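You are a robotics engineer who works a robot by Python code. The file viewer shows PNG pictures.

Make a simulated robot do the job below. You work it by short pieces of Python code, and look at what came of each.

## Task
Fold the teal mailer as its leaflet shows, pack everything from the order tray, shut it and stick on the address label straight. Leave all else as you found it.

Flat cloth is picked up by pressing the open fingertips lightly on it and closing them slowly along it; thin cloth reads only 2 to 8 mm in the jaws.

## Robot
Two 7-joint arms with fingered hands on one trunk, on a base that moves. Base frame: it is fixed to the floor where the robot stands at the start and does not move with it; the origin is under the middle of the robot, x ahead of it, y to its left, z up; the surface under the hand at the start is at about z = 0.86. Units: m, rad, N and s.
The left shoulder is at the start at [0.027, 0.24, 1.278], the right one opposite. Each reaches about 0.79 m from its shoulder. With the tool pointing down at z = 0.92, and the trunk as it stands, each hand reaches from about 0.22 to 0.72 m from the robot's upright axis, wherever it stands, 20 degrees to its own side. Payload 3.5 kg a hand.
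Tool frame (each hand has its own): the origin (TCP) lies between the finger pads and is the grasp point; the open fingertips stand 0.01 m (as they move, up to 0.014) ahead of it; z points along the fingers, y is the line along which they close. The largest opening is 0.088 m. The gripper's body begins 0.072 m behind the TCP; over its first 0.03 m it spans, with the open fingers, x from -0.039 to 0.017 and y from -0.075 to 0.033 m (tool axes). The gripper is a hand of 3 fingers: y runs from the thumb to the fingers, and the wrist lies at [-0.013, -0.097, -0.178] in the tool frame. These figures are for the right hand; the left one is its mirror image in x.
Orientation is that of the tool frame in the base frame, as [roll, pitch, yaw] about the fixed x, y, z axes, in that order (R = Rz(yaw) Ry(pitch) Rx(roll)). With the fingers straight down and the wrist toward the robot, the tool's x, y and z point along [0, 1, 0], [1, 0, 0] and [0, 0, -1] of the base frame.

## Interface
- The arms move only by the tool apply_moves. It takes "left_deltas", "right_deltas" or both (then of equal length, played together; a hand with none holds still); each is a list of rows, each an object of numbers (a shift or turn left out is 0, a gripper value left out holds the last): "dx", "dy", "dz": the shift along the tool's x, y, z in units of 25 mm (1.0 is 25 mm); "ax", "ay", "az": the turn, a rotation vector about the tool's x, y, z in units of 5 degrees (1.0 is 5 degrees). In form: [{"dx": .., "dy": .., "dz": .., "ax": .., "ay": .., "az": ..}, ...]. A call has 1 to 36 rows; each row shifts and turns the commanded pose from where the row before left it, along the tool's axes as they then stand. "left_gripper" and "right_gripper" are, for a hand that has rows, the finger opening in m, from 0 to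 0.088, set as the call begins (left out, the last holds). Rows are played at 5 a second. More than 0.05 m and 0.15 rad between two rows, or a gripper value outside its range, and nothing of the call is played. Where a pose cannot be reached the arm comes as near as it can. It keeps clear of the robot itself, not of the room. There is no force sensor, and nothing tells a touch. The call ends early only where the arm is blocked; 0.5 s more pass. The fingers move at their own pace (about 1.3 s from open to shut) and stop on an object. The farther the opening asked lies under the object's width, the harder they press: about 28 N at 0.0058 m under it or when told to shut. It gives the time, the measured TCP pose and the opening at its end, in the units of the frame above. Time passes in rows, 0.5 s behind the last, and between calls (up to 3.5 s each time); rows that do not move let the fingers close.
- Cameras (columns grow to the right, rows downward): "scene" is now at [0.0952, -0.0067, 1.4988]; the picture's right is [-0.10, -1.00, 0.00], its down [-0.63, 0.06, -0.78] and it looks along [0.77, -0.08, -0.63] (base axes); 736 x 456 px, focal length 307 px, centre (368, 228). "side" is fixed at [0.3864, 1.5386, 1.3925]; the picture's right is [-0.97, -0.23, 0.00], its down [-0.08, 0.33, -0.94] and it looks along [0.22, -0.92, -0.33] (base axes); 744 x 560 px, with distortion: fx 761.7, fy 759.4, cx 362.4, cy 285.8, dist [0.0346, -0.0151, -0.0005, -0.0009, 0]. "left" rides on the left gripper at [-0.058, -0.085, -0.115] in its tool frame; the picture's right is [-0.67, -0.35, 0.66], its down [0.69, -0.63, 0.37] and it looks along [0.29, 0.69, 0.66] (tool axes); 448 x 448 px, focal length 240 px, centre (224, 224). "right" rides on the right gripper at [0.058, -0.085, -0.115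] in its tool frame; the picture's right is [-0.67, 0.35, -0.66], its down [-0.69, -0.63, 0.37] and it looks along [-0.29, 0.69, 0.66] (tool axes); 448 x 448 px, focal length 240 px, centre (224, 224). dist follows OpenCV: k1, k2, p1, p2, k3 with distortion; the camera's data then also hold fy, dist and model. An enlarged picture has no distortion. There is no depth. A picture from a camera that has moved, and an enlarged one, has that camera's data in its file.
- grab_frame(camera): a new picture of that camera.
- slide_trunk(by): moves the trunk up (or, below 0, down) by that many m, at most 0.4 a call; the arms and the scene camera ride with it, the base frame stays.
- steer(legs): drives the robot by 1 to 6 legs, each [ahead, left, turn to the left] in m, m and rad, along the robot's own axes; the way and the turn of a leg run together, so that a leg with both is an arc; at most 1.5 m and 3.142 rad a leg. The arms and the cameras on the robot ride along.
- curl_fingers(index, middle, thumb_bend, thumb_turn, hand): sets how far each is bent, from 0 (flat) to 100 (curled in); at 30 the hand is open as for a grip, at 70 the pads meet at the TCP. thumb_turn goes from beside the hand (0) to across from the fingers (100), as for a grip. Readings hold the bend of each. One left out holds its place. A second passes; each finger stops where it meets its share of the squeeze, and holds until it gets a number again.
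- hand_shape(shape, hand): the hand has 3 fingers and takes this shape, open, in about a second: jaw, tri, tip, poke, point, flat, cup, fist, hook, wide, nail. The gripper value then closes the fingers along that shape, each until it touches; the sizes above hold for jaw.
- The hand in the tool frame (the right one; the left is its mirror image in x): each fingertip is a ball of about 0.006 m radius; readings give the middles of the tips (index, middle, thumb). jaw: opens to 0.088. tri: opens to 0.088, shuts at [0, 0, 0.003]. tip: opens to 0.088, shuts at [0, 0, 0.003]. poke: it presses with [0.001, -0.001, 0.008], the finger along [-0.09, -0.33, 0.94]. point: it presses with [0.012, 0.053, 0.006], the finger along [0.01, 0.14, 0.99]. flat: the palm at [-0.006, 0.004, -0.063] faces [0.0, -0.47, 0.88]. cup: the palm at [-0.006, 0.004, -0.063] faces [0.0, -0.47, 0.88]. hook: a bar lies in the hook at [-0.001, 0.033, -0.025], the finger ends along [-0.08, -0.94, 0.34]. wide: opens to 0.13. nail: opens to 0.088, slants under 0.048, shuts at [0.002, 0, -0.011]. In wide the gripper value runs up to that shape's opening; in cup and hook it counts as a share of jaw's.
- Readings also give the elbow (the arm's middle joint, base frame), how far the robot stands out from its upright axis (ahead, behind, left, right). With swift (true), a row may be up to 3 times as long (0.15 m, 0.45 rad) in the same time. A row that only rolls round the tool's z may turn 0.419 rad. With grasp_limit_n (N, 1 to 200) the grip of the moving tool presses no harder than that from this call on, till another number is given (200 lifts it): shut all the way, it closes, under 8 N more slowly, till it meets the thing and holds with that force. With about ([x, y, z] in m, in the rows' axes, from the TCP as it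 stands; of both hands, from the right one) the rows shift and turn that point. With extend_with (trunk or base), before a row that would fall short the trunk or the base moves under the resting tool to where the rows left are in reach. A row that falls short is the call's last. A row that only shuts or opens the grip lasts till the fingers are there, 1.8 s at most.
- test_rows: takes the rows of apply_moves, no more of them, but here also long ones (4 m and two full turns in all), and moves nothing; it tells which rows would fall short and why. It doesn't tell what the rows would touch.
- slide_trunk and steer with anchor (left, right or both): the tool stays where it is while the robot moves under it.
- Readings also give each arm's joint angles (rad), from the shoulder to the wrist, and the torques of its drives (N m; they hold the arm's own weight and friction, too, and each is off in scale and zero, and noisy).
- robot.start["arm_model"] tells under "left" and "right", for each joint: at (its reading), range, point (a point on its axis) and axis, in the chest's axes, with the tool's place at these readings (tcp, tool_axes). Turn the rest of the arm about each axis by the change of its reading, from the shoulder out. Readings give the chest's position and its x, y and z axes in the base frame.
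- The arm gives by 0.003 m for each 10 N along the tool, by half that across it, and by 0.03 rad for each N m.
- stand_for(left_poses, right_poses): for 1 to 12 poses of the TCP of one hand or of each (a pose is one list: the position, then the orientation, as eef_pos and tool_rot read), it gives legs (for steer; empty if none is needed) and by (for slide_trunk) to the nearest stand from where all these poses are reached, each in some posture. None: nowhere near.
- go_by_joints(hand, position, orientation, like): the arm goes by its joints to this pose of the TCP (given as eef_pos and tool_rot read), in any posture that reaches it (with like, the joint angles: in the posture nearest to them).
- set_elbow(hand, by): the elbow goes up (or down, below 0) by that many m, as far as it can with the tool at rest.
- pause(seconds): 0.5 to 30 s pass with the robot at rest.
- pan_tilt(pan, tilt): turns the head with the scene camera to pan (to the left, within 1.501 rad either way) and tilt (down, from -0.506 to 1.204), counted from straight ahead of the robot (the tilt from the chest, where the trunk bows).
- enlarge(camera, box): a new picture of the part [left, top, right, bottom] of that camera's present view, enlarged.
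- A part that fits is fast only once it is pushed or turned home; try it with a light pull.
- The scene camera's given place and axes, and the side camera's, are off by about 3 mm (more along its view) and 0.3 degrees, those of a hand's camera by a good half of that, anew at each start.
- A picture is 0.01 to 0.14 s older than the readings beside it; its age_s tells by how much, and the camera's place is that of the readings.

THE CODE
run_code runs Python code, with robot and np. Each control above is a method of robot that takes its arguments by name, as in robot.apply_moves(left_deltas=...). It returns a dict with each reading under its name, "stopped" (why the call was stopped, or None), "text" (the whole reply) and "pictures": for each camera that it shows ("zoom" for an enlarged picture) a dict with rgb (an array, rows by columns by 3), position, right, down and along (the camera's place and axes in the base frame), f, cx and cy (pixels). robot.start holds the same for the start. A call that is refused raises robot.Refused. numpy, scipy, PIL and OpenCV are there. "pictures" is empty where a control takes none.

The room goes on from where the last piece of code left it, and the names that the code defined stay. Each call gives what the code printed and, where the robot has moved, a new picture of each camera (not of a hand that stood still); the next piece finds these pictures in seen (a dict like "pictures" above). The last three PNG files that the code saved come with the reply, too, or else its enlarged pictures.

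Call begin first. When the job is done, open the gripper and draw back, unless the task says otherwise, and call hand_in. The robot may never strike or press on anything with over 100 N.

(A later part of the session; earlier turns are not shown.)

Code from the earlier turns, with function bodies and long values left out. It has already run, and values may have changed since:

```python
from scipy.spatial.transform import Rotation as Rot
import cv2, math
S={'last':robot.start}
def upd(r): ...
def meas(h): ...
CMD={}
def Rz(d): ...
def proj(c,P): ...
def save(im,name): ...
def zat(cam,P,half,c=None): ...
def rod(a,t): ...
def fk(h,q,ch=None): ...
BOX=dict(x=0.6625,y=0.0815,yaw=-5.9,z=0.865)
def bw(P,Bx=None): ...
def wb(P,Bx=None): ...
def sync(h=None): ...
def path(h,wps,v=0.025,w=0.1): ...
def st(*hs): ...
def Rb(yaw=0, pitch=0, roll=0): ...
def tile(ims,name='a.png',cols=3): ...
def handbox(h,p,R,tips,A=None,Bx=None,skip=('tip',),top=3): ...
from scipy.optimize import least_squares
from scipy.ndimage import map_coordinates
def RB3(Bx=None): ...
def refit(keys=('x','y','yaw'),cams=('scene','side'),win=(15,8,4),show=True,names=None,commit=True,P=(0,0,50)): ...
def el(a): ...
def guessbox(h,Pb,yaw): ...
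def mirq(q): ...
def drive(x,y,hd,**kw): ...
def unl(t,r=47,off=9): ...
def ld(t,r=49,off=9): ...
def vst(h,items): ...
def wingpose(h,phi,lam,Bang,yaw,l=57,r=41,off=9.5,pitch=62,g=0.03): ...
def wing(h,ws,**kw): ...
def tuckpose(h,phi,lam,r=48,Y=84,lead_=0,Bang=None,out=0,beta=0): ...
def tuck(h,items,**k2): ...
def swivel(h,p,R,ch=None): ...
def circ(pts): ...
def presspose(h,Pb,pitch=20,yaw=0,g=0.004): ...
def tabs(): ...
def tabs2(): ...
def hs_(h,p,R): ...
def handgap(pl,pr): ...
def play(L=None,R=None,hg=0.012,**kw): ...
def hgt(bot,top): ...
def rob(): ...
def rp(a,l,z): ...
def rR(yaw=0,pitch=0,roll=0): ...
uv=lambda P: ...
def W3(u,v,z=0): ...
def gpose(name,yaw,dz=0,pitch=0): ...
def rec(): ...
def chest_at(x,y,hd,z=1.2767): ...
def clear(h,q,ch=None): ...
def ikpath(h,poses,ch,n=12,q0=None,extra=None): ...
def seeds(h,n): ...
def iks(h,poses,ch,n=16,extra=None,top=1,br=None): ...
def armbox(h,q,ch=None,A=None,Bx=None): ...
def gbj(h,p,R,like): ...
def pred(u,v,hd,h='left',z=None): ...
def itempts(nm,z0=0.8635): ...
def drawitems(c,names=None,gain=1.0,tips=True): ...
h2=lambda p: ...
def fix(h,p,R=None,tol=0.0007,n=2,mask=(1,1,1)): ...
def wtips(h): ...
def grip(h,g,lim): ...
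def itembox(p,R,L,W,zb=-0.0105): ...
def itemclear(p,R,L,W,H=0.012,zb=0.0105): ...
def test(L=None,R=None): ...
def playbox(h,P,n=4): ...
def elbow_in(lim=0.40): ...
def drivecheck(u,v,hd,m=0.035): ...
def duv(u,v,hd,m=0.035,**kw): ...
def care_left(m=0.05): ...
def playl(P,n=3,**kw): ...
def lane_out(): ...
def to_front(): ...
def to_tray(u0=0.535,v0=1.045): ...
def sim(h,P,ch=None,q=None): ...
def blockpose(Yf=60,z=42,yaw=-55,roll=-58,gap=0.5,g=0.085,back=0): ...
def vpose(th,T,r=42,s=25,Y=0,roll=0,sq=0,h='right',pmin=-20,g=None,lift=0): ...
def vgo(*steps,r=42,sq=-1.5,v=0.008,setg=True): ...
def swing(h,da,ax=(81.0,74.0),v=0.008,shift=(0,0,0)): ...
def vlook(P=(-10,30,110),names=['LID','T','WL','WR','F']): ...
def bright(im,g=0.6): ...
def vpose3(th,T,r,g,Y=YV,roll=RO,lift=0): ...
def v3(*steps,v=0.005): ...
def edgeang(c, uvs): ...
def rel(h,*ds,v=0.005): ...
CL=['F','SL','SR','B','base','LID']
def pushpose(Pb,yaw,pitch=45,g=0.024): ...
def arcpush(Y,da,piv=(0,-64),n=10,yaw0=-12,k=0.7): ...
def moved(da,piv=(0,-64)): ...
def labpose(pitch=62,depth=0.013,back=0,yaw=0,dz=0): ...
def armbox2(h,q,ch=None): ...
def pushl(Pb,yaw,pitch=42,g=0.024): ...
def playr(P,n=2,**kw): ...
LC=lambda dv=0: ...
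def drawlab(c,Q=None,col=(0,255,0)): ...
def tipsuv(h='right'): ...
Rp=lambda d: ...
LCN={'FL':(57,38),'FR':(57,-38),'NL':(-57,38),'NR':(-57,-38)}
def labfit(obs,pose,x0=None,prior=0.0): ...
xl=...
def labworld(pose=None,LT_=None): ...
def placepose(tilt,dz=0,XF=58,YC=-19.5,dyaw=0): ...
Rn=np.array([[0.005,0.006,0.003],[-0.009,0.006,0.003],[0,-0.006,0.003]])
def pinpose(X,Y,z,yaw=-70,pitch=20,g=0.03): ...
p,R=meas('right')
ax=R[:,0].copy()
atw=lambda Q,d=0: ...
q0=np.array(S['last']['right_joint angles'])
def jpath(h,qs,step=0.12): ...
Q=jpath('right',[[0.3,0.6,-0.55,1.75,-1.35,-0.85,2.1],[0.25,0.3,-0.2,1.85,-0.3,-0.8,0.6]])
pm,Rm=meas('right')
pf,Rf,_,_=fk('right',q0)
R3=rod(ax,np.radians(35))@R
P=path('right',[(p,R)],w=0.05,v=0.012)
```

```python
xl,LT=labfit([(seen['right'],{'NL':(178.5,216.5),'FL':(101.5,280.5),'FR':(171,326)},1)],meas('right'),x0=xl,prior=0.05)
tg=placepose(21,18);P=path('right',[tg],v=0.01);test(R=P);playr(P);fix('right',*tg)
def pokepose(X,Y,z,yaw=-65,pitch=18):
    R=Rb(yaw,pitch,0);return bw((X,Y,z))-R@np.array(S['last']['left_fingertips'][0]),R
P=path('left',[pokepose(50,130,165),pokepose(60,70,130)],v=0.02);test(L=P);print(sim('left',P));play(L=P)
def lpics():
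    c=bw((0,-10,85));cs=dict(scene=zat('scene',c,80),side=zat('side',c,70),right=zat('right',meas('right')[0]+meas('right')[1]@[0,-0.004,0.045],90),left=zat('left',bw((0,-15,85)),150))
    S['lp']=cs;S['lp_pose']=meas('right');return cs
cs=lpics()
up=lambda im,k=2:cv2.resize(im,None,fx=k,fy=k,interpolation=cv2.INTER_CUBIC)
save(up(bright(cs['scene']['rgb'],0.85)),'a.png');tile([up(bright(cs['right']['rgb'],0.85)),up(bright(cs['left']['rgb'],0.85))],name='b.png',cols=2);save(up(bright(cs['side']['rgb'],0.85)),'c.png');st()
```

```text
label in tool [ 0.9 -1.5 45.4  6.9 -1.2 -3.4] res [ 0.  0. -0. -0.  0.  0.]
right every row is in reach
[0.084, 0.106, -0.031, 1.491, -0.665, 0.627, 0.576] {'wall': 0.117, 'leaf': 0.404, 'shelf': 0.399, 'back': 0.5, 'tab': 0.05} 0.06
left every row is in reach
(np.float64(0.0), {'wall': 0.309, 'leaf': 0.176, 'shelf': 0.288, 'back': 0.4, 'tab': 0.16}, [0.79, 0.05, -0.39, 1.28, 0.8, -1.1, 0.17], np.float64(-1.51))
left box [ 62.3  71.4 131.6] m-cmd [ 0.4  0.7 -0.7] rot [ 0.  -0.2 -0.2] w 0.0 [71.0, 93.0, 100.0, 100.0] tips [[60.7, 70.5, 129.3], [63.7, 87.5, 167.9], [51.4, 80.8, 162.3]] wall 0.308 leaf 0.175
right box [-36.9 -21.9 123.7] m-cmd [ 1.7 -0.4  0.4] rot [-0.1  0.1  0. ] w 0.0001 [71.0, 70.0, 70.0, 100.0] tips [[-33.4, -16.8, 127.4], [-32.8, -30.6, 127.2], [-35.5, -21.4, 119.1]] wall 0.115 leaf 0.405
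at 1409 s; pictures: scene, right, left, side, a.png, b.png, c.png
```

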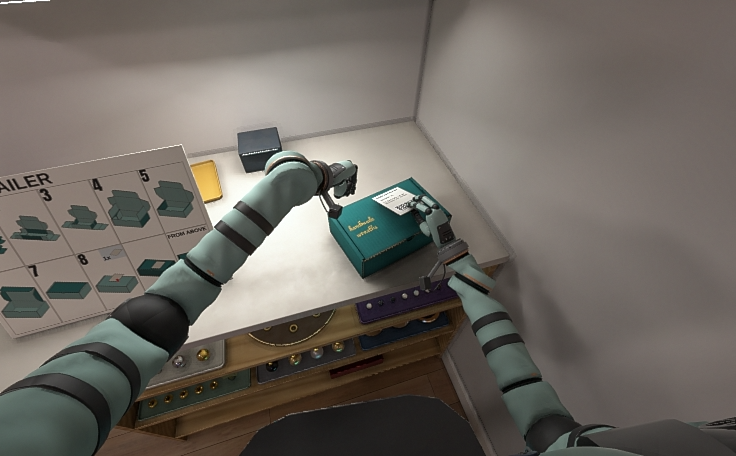

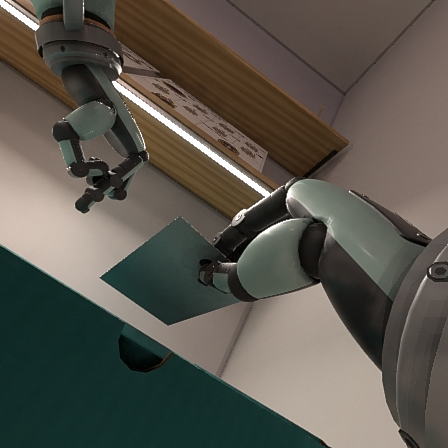

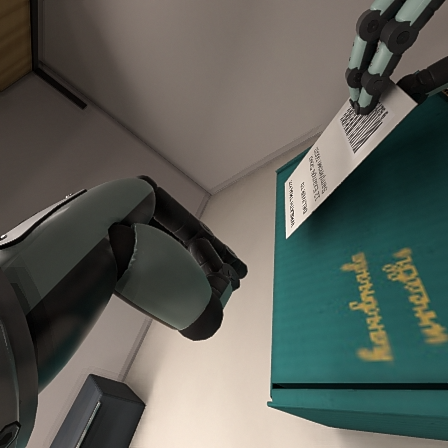

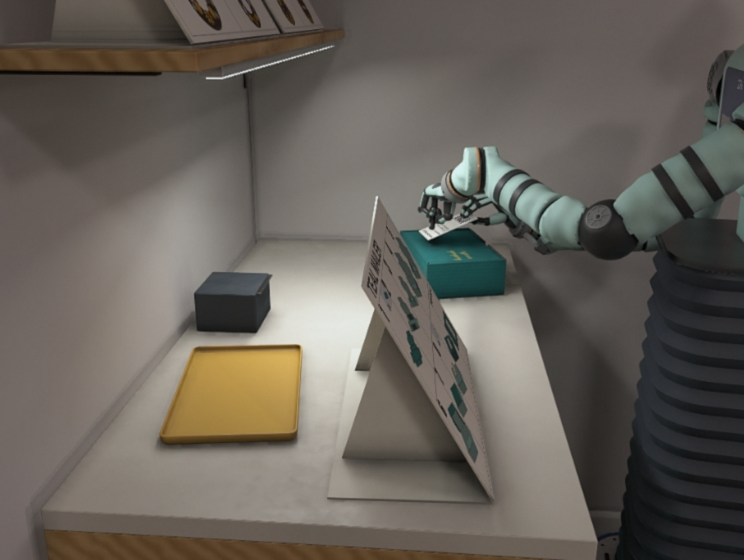

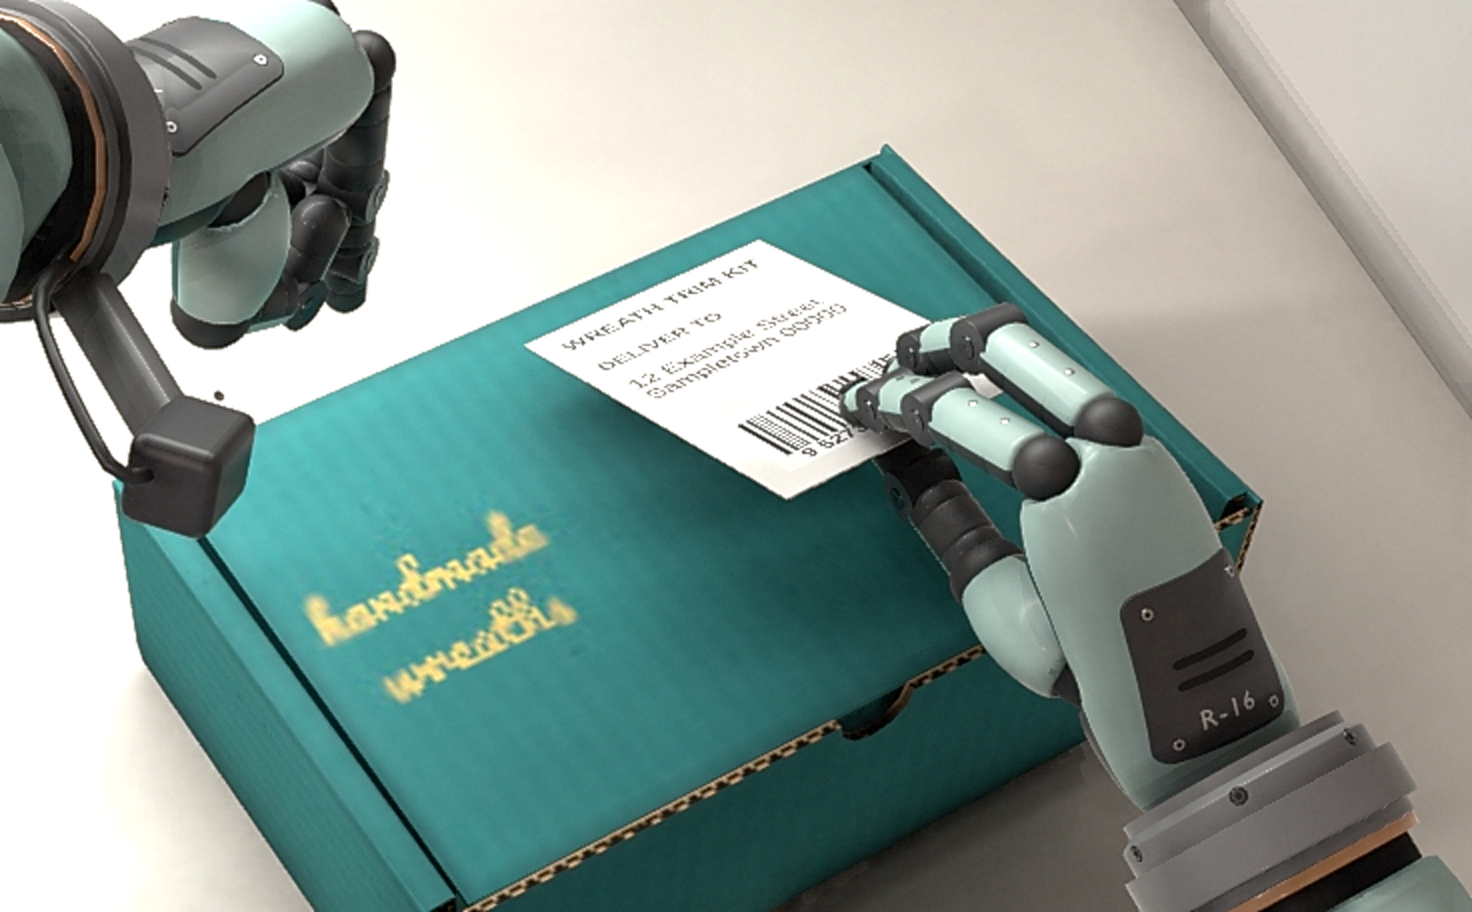

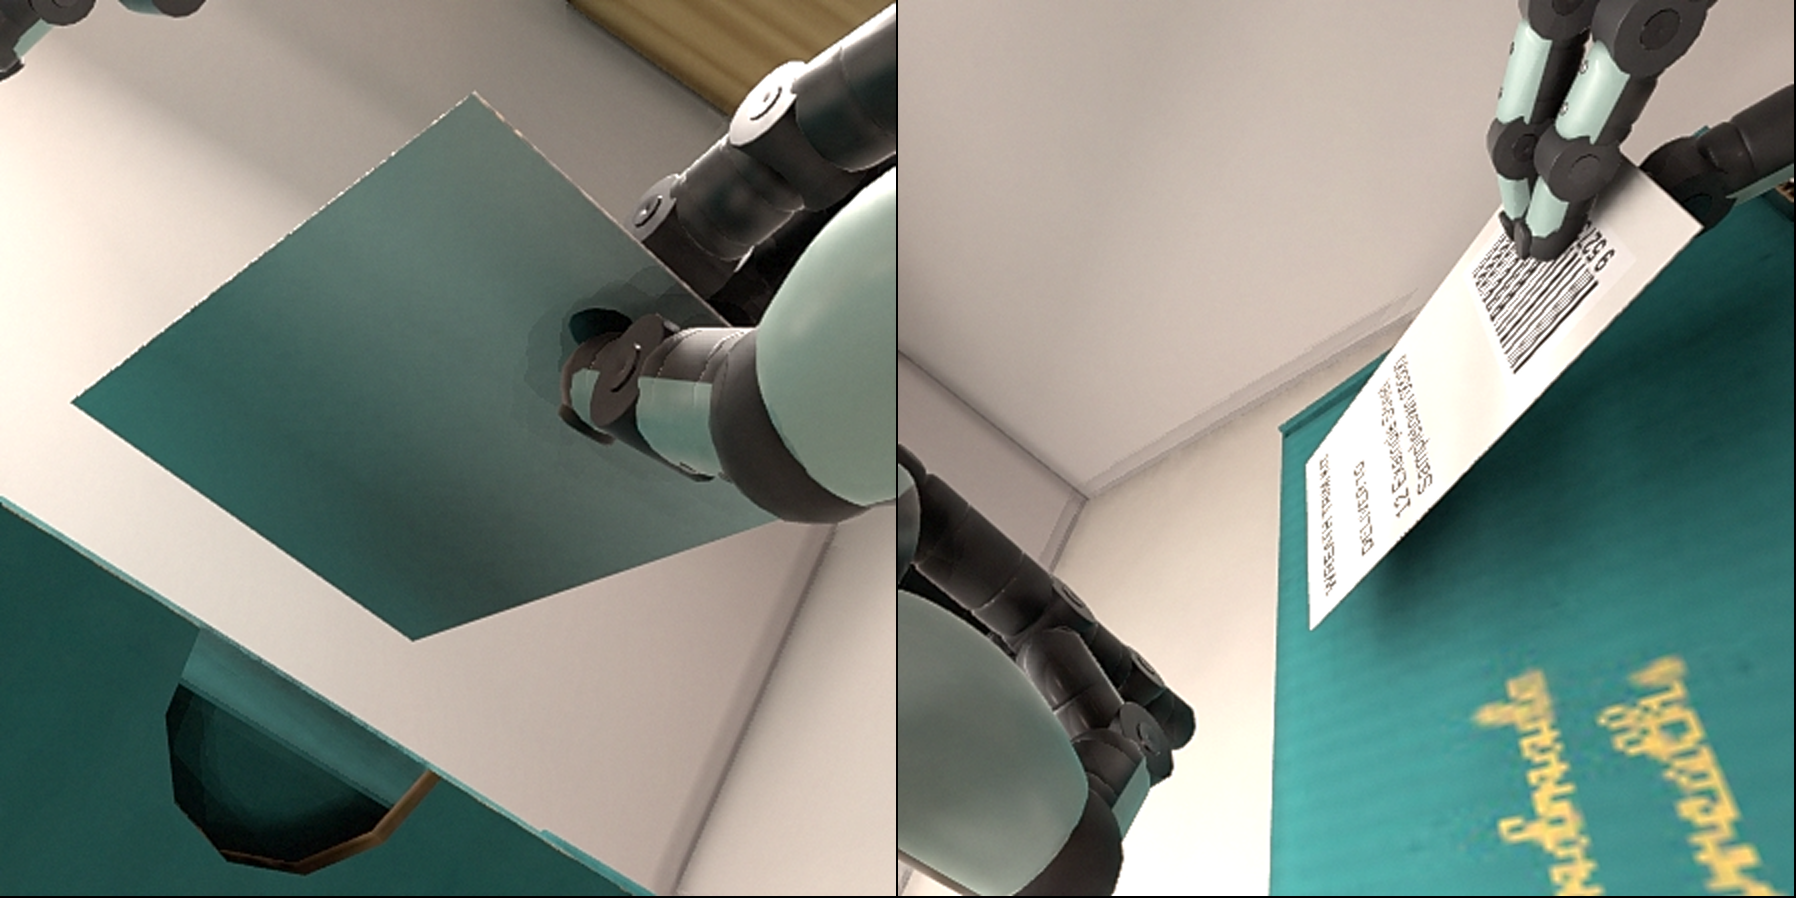

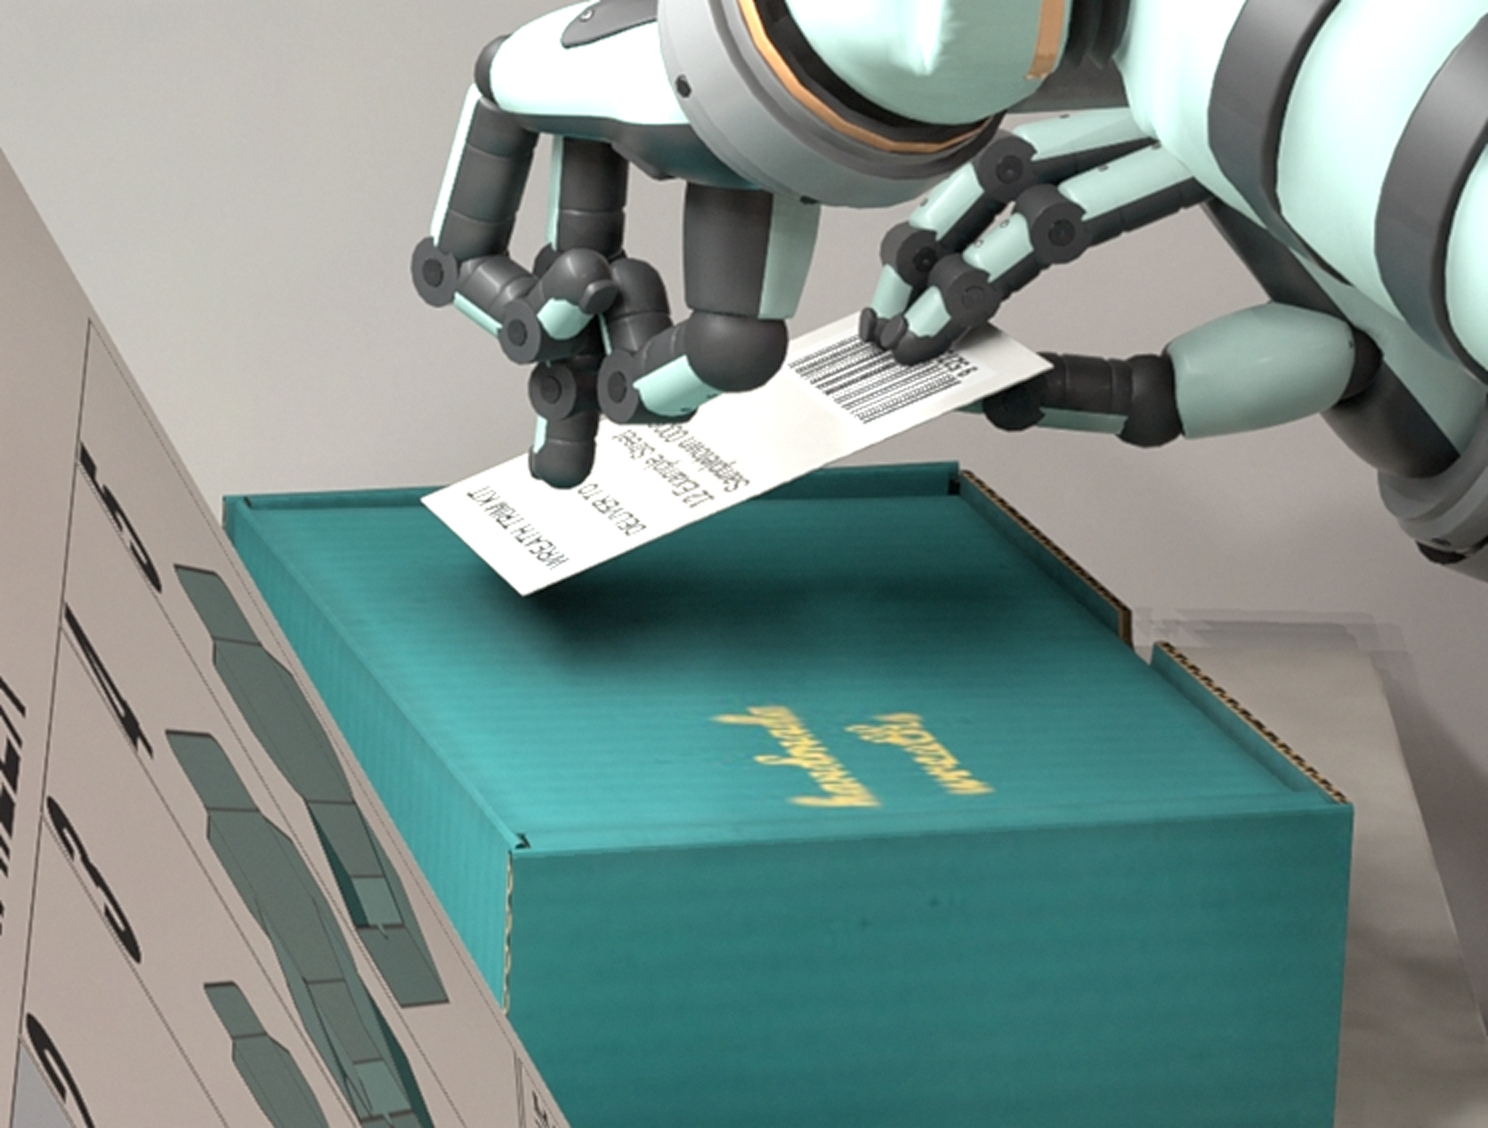

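```python
def jointfit(lab,box,cs,pose):
    p,R=pose;R0=np.array([[0,1,0],[0,0,1],[1,0,0]],float)
    cams=list(cs);sig=dict(scene=5,side=5,left=2,right=1.5)
    def unpack(x):
        t=x[:3]/1000;Q=Rot.from_rotvec(np.radians(x[3:6])).as_matrix()@R0
        Bx=dict(BOX,x=BOX['x']+x[6]/1000,y=BOX['y']+x[7]/1000,yaw=BOX['yaw']+x[8]);return t,Q,Bx
    def res(x):
        t,Q,Bx=unpack(x);hx,hy,hz=x[9:12];r=[]
        for i,k in enumerate(cams):
            c=dict(cs[k]);c['position']=np.array(c['position'])+x[12+3*i:15+3*i]/1000
            pts=[(p+R@(t+Q@np.r_[LCN[n],0]/1000),u) for n,u in lab.get(k,{}).items()]
            pts+=[(bw(({'B':hx,'F':-hx}[n[0]],{'L':hy,'R':-hy}[n[1]],hz),Bx),u) for n,u in box.get(k,{}).items()]
            for Pw,u in pts:
                dep=(Pw-c['position'])@c['along'];r+=list((proj(c,Pw)[0]-h2(u))*dep/c['f']*1000/0.5)
            r+=list(x[12+3*i:15+3*i]/sig[k])
        return np.r_[r,(x[9:12]-[81,126.7,76])/1.5]
    x0=np.r_[xl,0,0,0,81,126.7,76,np.zeros(3*len(cams))];o=least_squares(res,x0);x=o.x;t,Q,Bx=unpack(x)
    print('label in tool',x[:6].round(1),'box d',x[6:9].round(1),'dims',x[9:12].round(1),'rms',np.sqrt((o.fun**2).mean()).round(2),{k:x[12+3*i:15+3*i].round(1).tolist() for i,k in enumerate(cams)})
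    W=wb(np.array([p+R@(t+Q@np.r_[LCN[n],0]/1000) for n in ('FL','FR','NL','NR')]),Bx);print('FL FR NL NR',W.round(1).tolist())
    Rl=RB3(Bx).T@R@Q;print('yaw,tilt,roll',Rot.from_matrix(Rl).as_euler('ZYX',degrees=True).round(2))
    return x[:6],(t,Q),Bx
lab=dict(scene={'FL':(524,346),'FR':(759,240),'NL':(788,499)},right={'NL':(474,92),'FL':(72,403),'FR':(413,641)},left={'FL':(413,630),'FR':(408,464),'NL':(806,229)},side={'FL':(523,597),'FR':(420,499),'NL':(1054,365)})
box=dict(side={'BL':(513,852),'FL':(1352,804),'BR':(224,496),'FR':(958,463)},scene={'BR':(887,146),'FR':(1262,499),'BL':(114,483)},left={'BR':(383,428)})
xl,LT,Bx=jointfit(lab,box,S['lp'],S['lp_pose']);print(Bx)
```

```text
label in tool [ 4.4 -3.7 41.4  6.6  0.7 -2.9] box d [-0.   6.7  0.2] dims [ 80.  124.   73.9] rms 0.64 {'scene': [-5.3, 3.5, -0.4], 'side': [-0.1, -2.3, -1.4], 'right': [-1.1, -0.1, 1.7], 'left': [2.8, -0.1, 1.0]}
FL FR NL NR [[52.0, 17.0, 90.8], [53.9, -59.0, 89.7], [-54.7, 13.6, 131.0], [-52.8, -62.3, 129.8]]
yaw,tilt,roll [ 1.79 20.6   0.91]
{'x': np.float64(0.5661201754869388), 'y': np.float64(-0.006303542389228539), 'yaw': np.float64(23.069694181765964), 'z': 0.8635}
at 1409 s; pictures: none, as the robot has not moved
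```

```python
BOX.update(Bx);ZL=71.5
tg=placepose(20.5,5,XF=57.5,YC=-20);print(handbox('right',*tg,Rn,skip=(),top=3))
pm,Rm=meas('right');pc,Rc=CMD['right']
playr(path('right',[(tg[0]+(pc-pm),Rc@Rm.T@tg[1])],v=0.005,w=0.02));fix('right',*tg,n=3)
play(L=path('left',[pokepose(60,45,118)],v=0.012))
cs=lpics()
save(up(bright(cs['scene']['rgb'],0.85)),'a.png');tile([up(bright(cs['right']['rgb'],0.85)),up(bright(cs['left']['rgb'],0.85))],name='b.png',cols=2);save(up(bright(cs['side']['rgb'],0.85)),'c.png');st()
```

```text
[('F:thumb', 15), ('T:thumb', 18), ('LID:thumb', 18)]
[0.094, 0.063, -0.012, 1.433, -0.672, 0.679, 0.492] {'wall': 0.126, 'leaf': 0.392, 'shelf': 0.406, 'back': 0.496, 'tab': 0.038} 0.056
left box [ 60.9  46.8 119.1] m-cmd [-1.1  0.5 -1.2] rot [-0.  -0.1  0.2] w 0.0 [71.0, 93.0, 100.0, 100.0] tips [[59.2, 45.9, 116.8], [62.2, 63.0, 155.4], [49.9, 56.1, 149.8]] wall 0.291 leaf 0.178
right box [-35.1 -24.6 111. ] m-cmd [ 0.2 -1.  -0.9] rot [ 0.2  0.  -0.1] w 0.0001 [70.0, 70.0, 70.0, 100.0] tips [[-30.7, -18.2, 114.8], [-31.2, -33.4, 114.6], [-32.7, -25.0, 106.5]] wall 0.123 leaf 0.395
at 1413 s; pictures: scene, right, left, side, a.png, b.png, c.png
```

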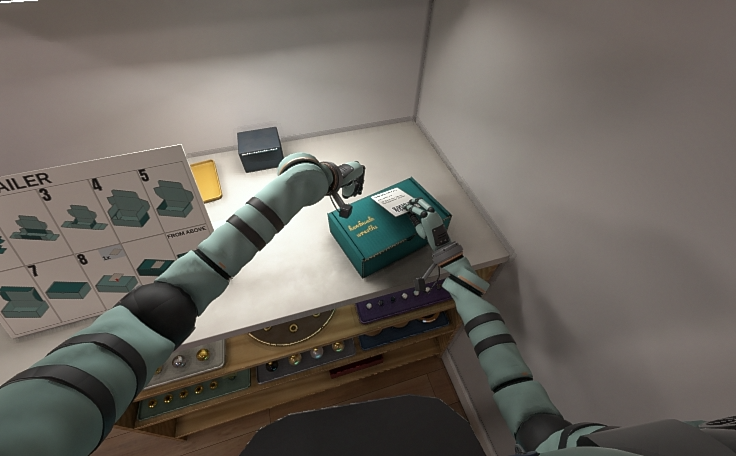

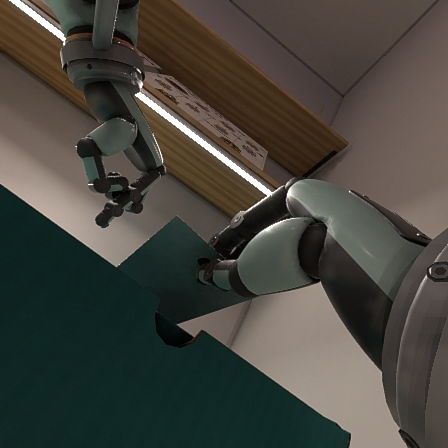

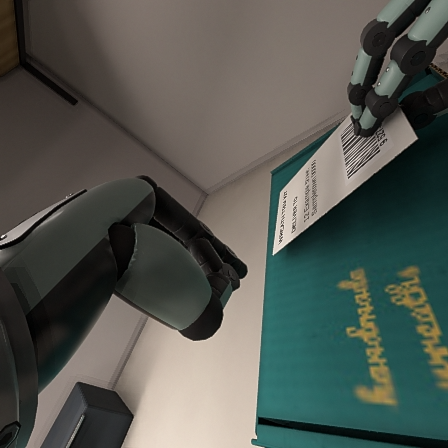

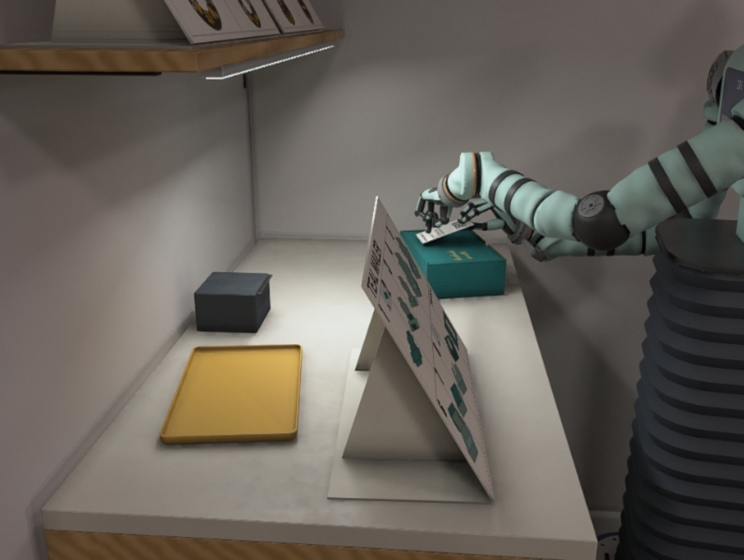

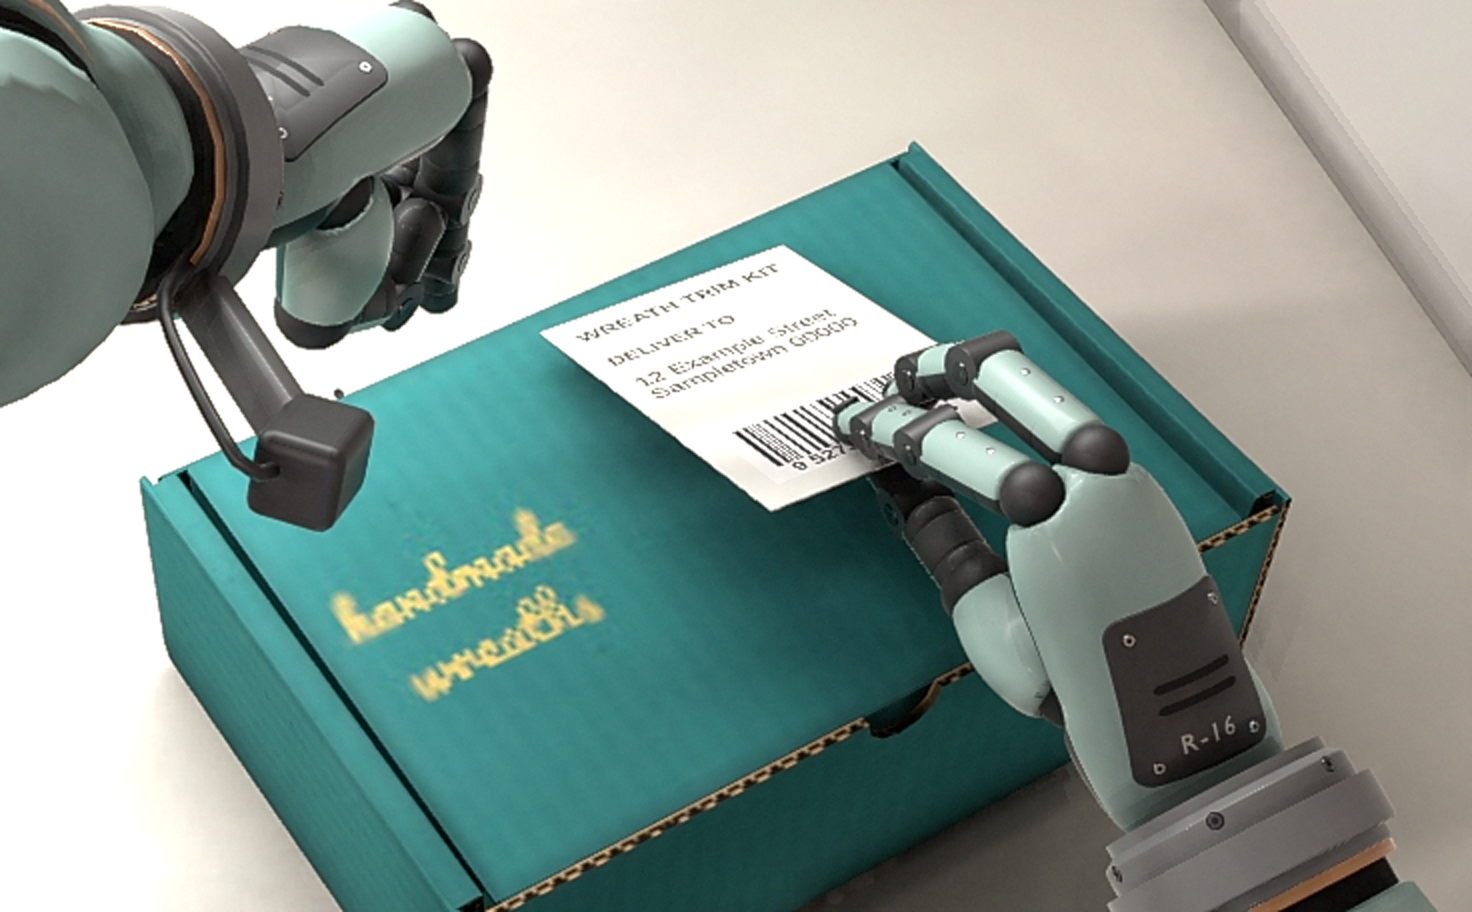

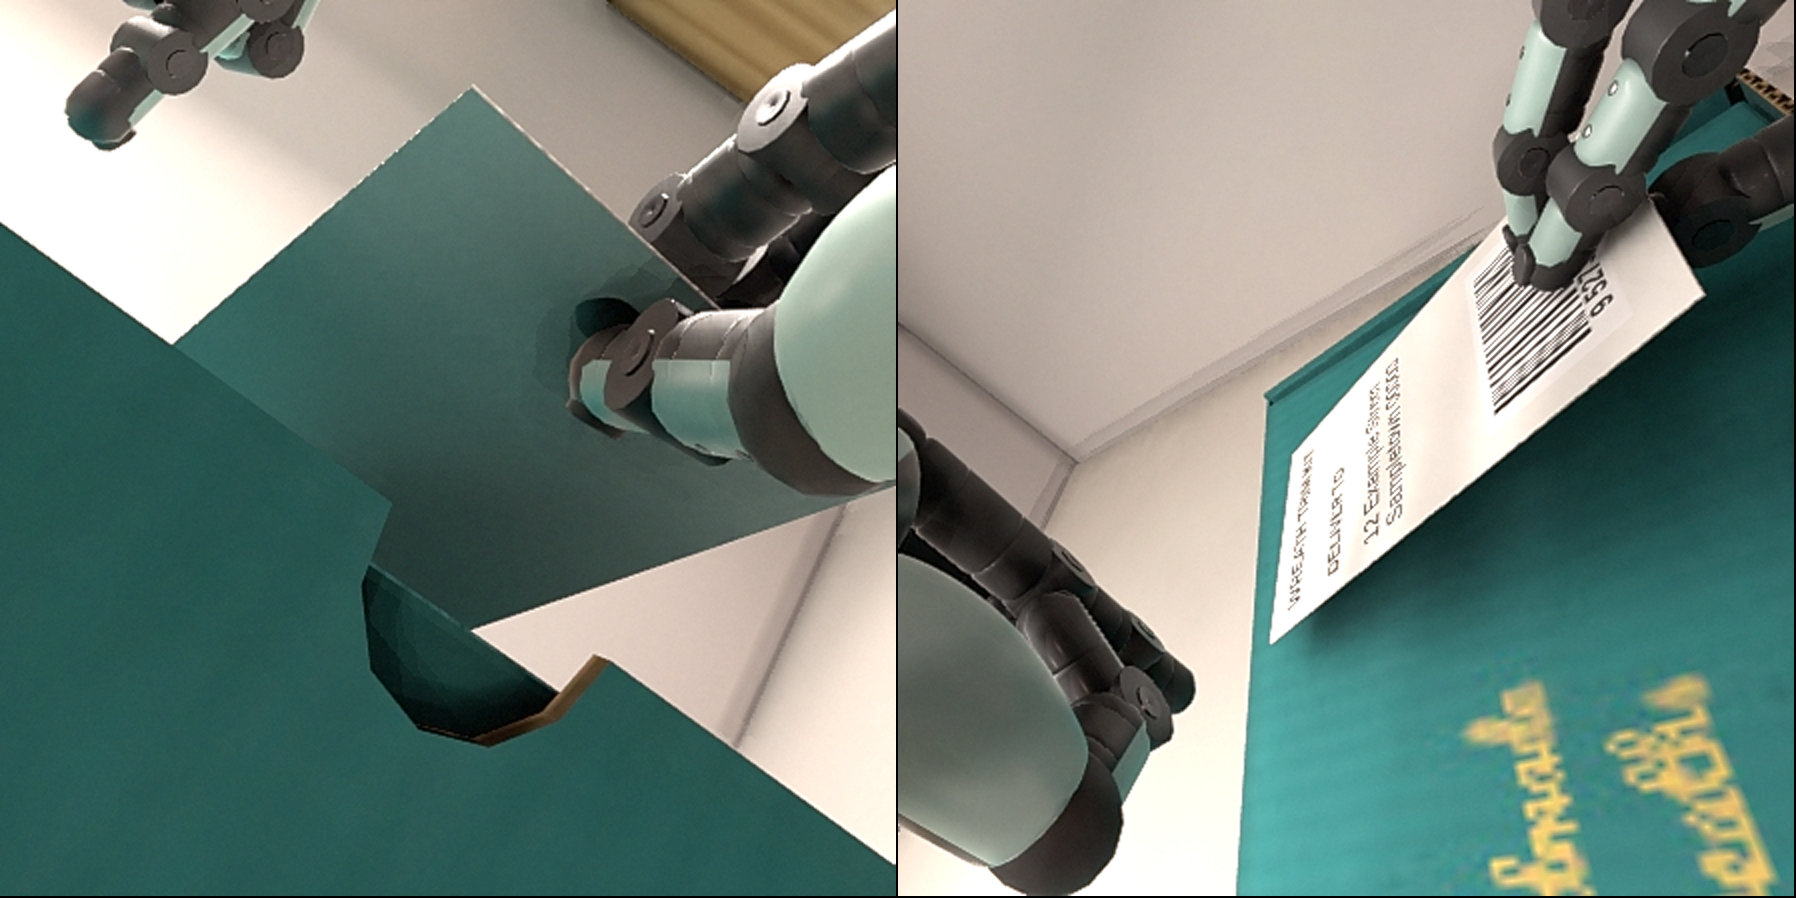

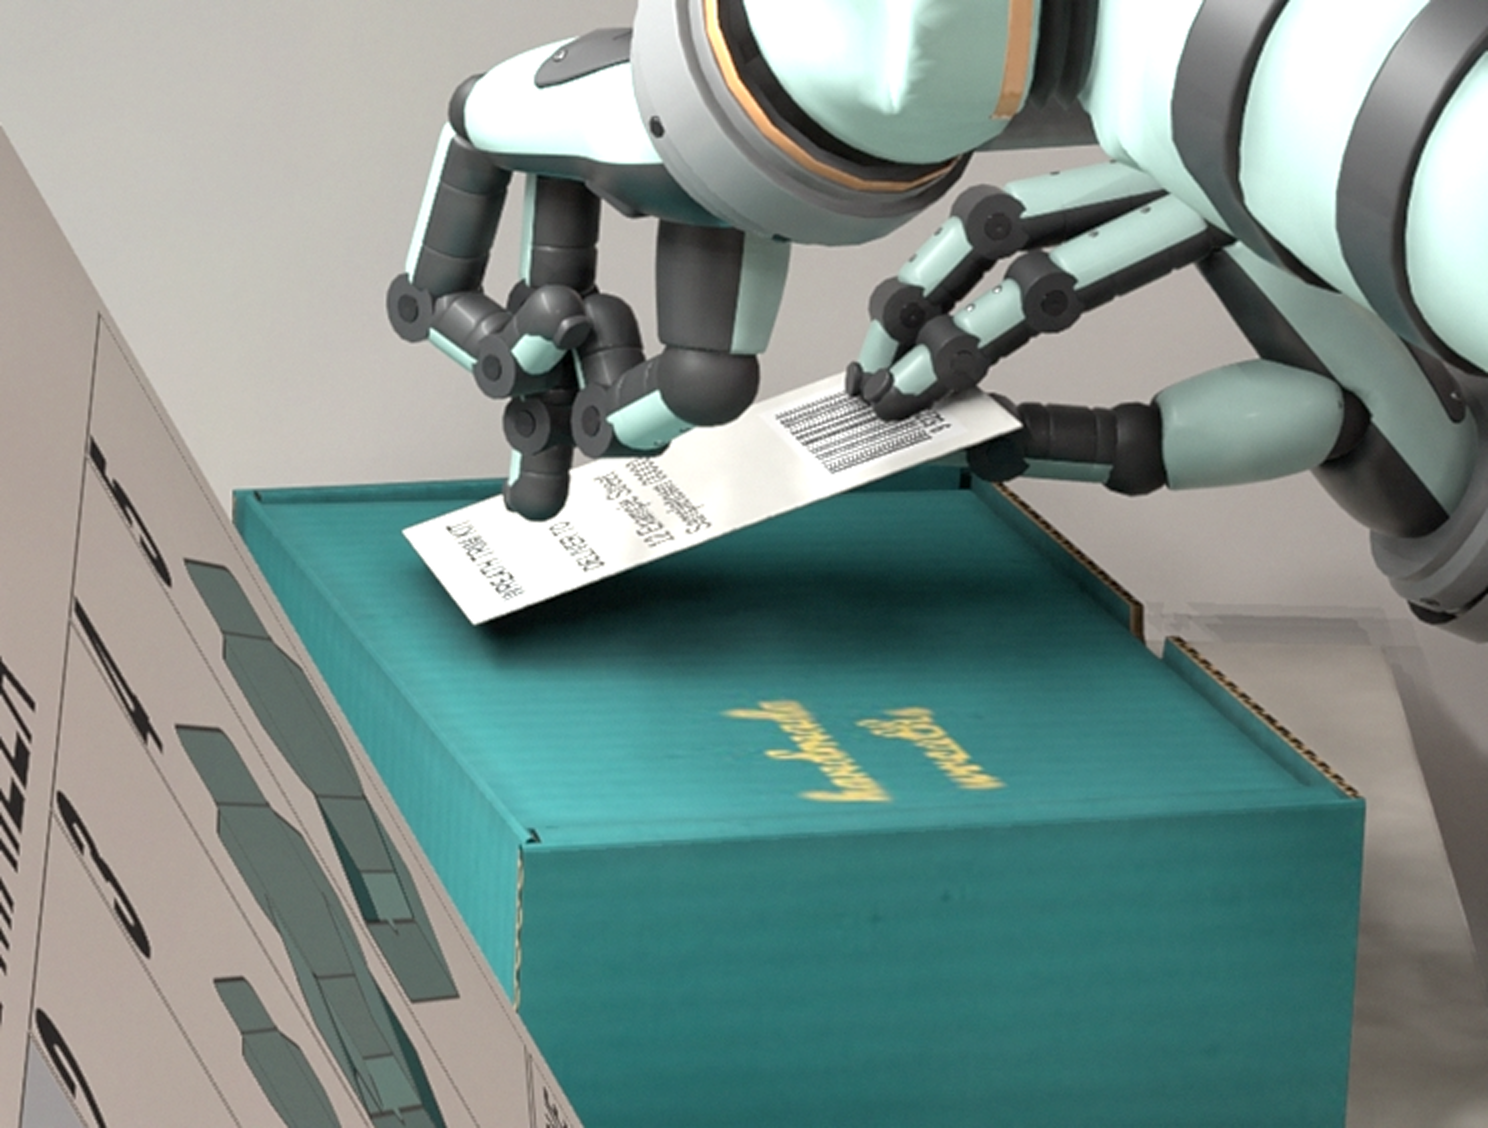

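```python
lab=dict(scene={'FL':(540,332),'FR':(783,245),'NL':(773,511)},right={'NL':(472,86)},left={'FL':(373,644),'FR':(395,455),'NL':(808,294)},side={'FL':(473,625),'FR':(403,531),'NL':(1022,428)})
box=dict(side={'BL':(523,848),'FL':(1364,799),'BR':(233,491)},scene={'BR':(913,142),'FR':(1289,496),'BL':(140,478)},left={'BR':(366,398)})
xl,LT,Bx=jointfit(lab,box,S['lp'],S['lp_pose']);print(Bx)
# is the label still or does it jitter?
ims=[]
for k in range(3):
    upd(robot.pause(seconds=0.5));z=zat('left',bw((0,-15,85)),150);g=z['rgb'].min(2)>0.75*z['rgb'].min(2)[230,250];ims.append(z['rgb'])
save(np.dstack([im.mean(2) for im in ims]).repeat(2,0).repeat(2,1),'a.png')
```

```text
label in tool [ 1.9 -0.3 43.1  4.4 -1.9 -0.5] box d [ 0.6 -0.5  0.1] dims [ 80.2 123.8  74.3] rms 0.55 {'scene': [-5.1, 2.8, -0.1], 'side': [-0.1, -0.6, -0.0], 'right': [-0.5, 0.1, 1.0], 'left': [1.8, -0.5, 1.2]}
FL FR NL NR [[62.5, 13.3, 84.1], [58.5, -62.6, 81.6], [-45.7, 17.9, 119.7], [-49.7, -58.0, 117.2]]
yaw,tilt,roll [-2.43 18.2   1.98]
{'x': np.float64(0.5667376881305681), 'y': np.float64(-0.006838783903111677), 'yaw': np.float64(23.189121381761982), 'z': 0.8635}
at 1415 s; pictures: scene, side, a.png
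```

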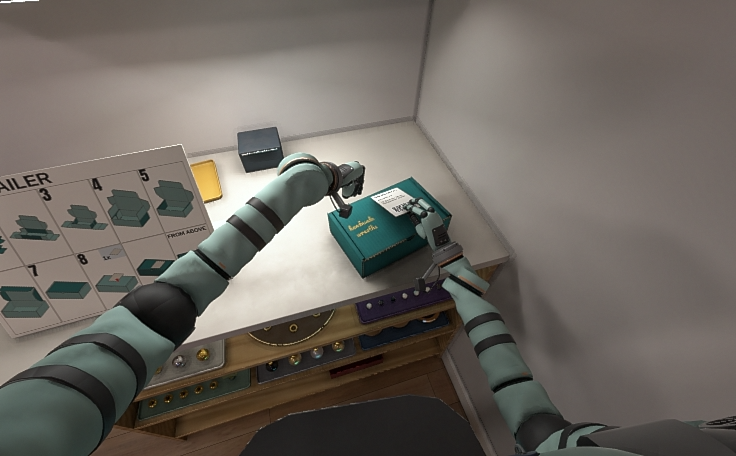

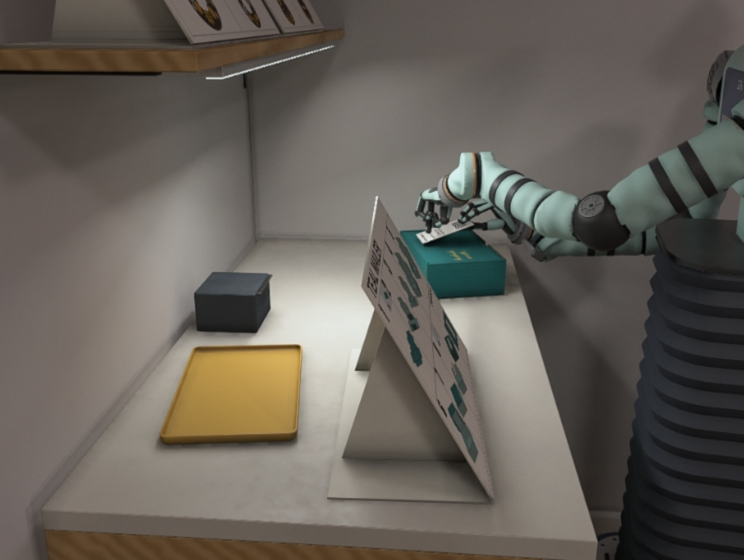

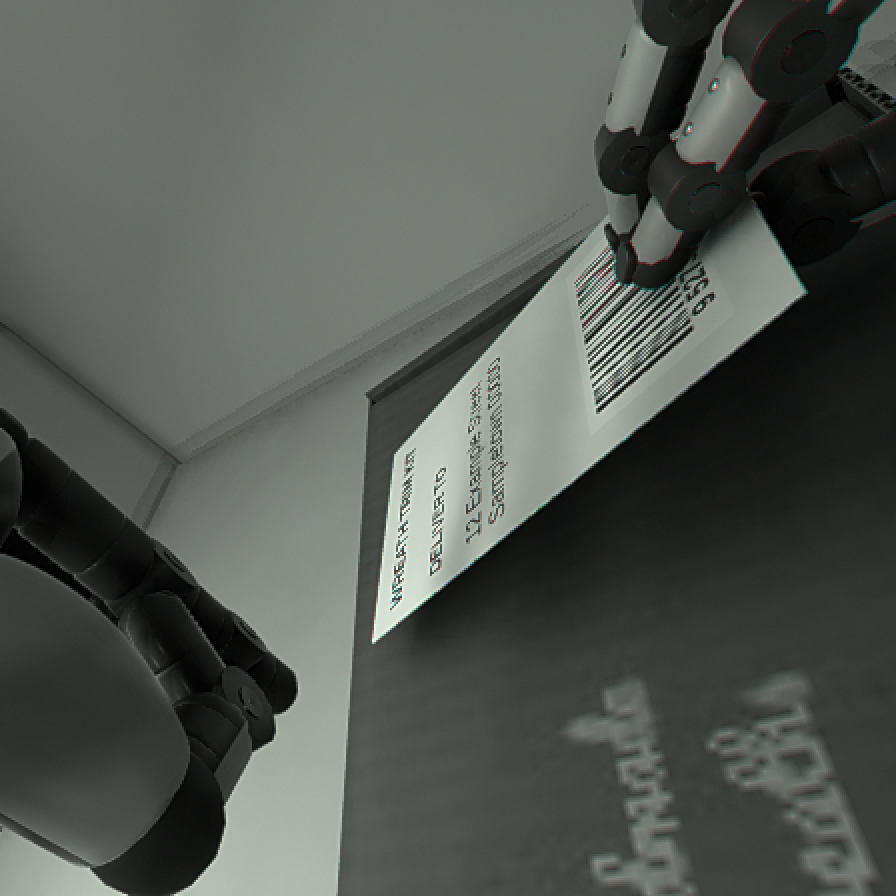

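```python
BOX.update(Bx)
BIAS=dict(scene=np.array([-5.2,3.1,-0.2])/1000,side=np.array([-0.1,-1.0,-0.5])/1000,left=np.array([2.2,-0.3,1.1])/1000)
def lab_pts(y):
    Rl=Rot.from_euler('ZYX',y[3:],degrees=True).as_matrix();return lambda xy:bw(y[:3]+np.c_[xy,np.zeros(len(xy))]@Rl.T)
ES=[]
for k in np.linspace(-0.9,0.9,14): ES+=[((57,38*k),(1,0)),((-57,38*k),(-1,0))]
for k in np.linspace(-0.93,0.93,20): ES+=[((57*k,38),(0,1)),((57*k,-38),(0,-1))]
EP=np.array([e[0] for e in ES],float);EN=np.array([e[1] for e in ES],float)
def labauto(y0,cams=('scene','side','left'),wins=(5,2.5,1.2),show=True,flat=False):
    hs=dict(scene=62,side=62,left=170);cs={}
    for k in cams:
        c=dict(zat(k,bw((5,-20,85)),hs[k]));c['position']=np.array(c['position'])+BIAS[k];cs[k]=c
    y=np.array(y0,float)
    for w in wins:
        obs=[];f=lab_pts(y)
        for k,c in cs.items():
            im=c['rgb'][:,:,0].astype(float);W=f(EP);uv=proj(c,W);tg=proj(c,f(EP+EN[:,::-1]))-uv;nn=np.c_[tg[:,1],-tg[:,0]];nn/=np.linalg.norm(nn,axis=1)[:,None];nn*=np.sign((nn*(proj(c,f(EP+EN))-uv)).sum(1))[:,None]
            ppm=c['f']*0.001/((W-c['position'])@c['along']);idx=[];T_=[]
            for i in range(len(EP)):
                if not(8<uv[i,0]<im.shape[1]-8 and 8<uv[i,1]<im.shape[0]-8): continue
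                ds=np.arange(-w*ppm[i]-5,w*ppm[i]+5,0.25);pp=uv[i]+ds[:,None]*nn[i];sm=lambda ch:map_coordinates(c['rgb'][:,:,ch].astype(float),[pp[:,1],pp[:,0]],order=1,mode='nearest')
                r,g=sm(0),sm(1);d=r[:-20]-r[20:];ok=(r[20:]<0.6*g[20:])&(r[:-20]>0.88*g[:-20])&(r[:-20]>90)
                if not ok.any(): continue
                j=int(np.argmax(np.where(ok,d,-1)));seg=r[j:j+21];mid=(seg[0]+seg[-1])/2;m=np.where(seg<mid)[0][0]
                idx.append(i);T_.append(pp[j+m]-0.125*nn[i])
            obs.append((c,np.array(idx,int),np.array(T_).reshape(-1,2),nn,ppm))
        def res(v):
            f=lab_pts(v);r=[((proj(c,f(EP[idx]))-T_)*nn[idx]).sum(1)/ppm[idx] for c,idx,T_,nn,ppm in obs if len(idx)]
            return np.concatenate(r+[(v-y0)*0.03])
        o=least_squares(res,y,loss='soft_l1',f_scale=0.3);y=o.x
    cn=wb(lab_pts(y)(np.array([LCN[n] for n in ('FL','FR','NL','NR')],float)))
    print('centre',y[:3].round(1),'yaw,tilt,roll',y[3:].round(2),'n',[len(ob[1]) for ob in obs],'res',np.median(np.abs(o.fun[:-6])).round(2),'FL FR NL NR',cn.round(1).tolist())
    if show:
        Qw=lab_pts(y)(np.array([LCN[n] for n in ('NL','NR','FR','FL','NL')],float));tile([drawlab(c,Qw,(255,0,0)) for c in cs.values()],cols=2)
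    return y
def setLT(y):
    global LT
    p,R=meas('right');Rl=RB3()@Rot.from_euler('ZYX',y[3:],degrees=True).as_matrix();LT=(R.T@(bw(y[:3])-p),R.T@Rl)
def predy():
    p,R=meas('right');t,Q=LT;return np.r_[wb(p+R@t),Rot.from_matrix(RB3().T@R@Q).as_euler('ZYX',degrees=True)]
y=labauto(predy());setLT(y)
def movelab(tilt,dz,**kw):
    tg=placepose(tilt,dz,**{'XF':57.5,'YC':-20,**kw});pm,Rm=meas('right');pc,Rc=CMD['right']
    play(R=path('right',[(tg[0]+(pc-pm),tg[1]@Rm.T@Rc)],v=0.003,w=0.015),chunk=12)
movelab(19.5,6);y=labauto(predy());setLT(y)
```

```text
centre [  6.8 -21.4 101. ] yaw,tilt,roll [-2.2  18.14  1.78] n [53, 36, 49] res 0.34 FL FR NL NR [[62.8, 14.4, 84.4], [59.1, -61.4, 82.1], [-45.5, 18.6, 119.9], [-49.2, -57.3, 117.6]]
centre [  4.3 -20.5  95.9] yaw,tilt,roll [-0.25 19.57 -0.3 ] n [53, 40, 53] res 0.31 FL FR NL NR [[58.1, 17.2, 76.6], [57.9, -58.8, 77.0], [-49.3, 17.7, 114.8], [-49.5, -58.3, 115.2]]
at 1416 s; pictures: scene, right, side, a.png
```

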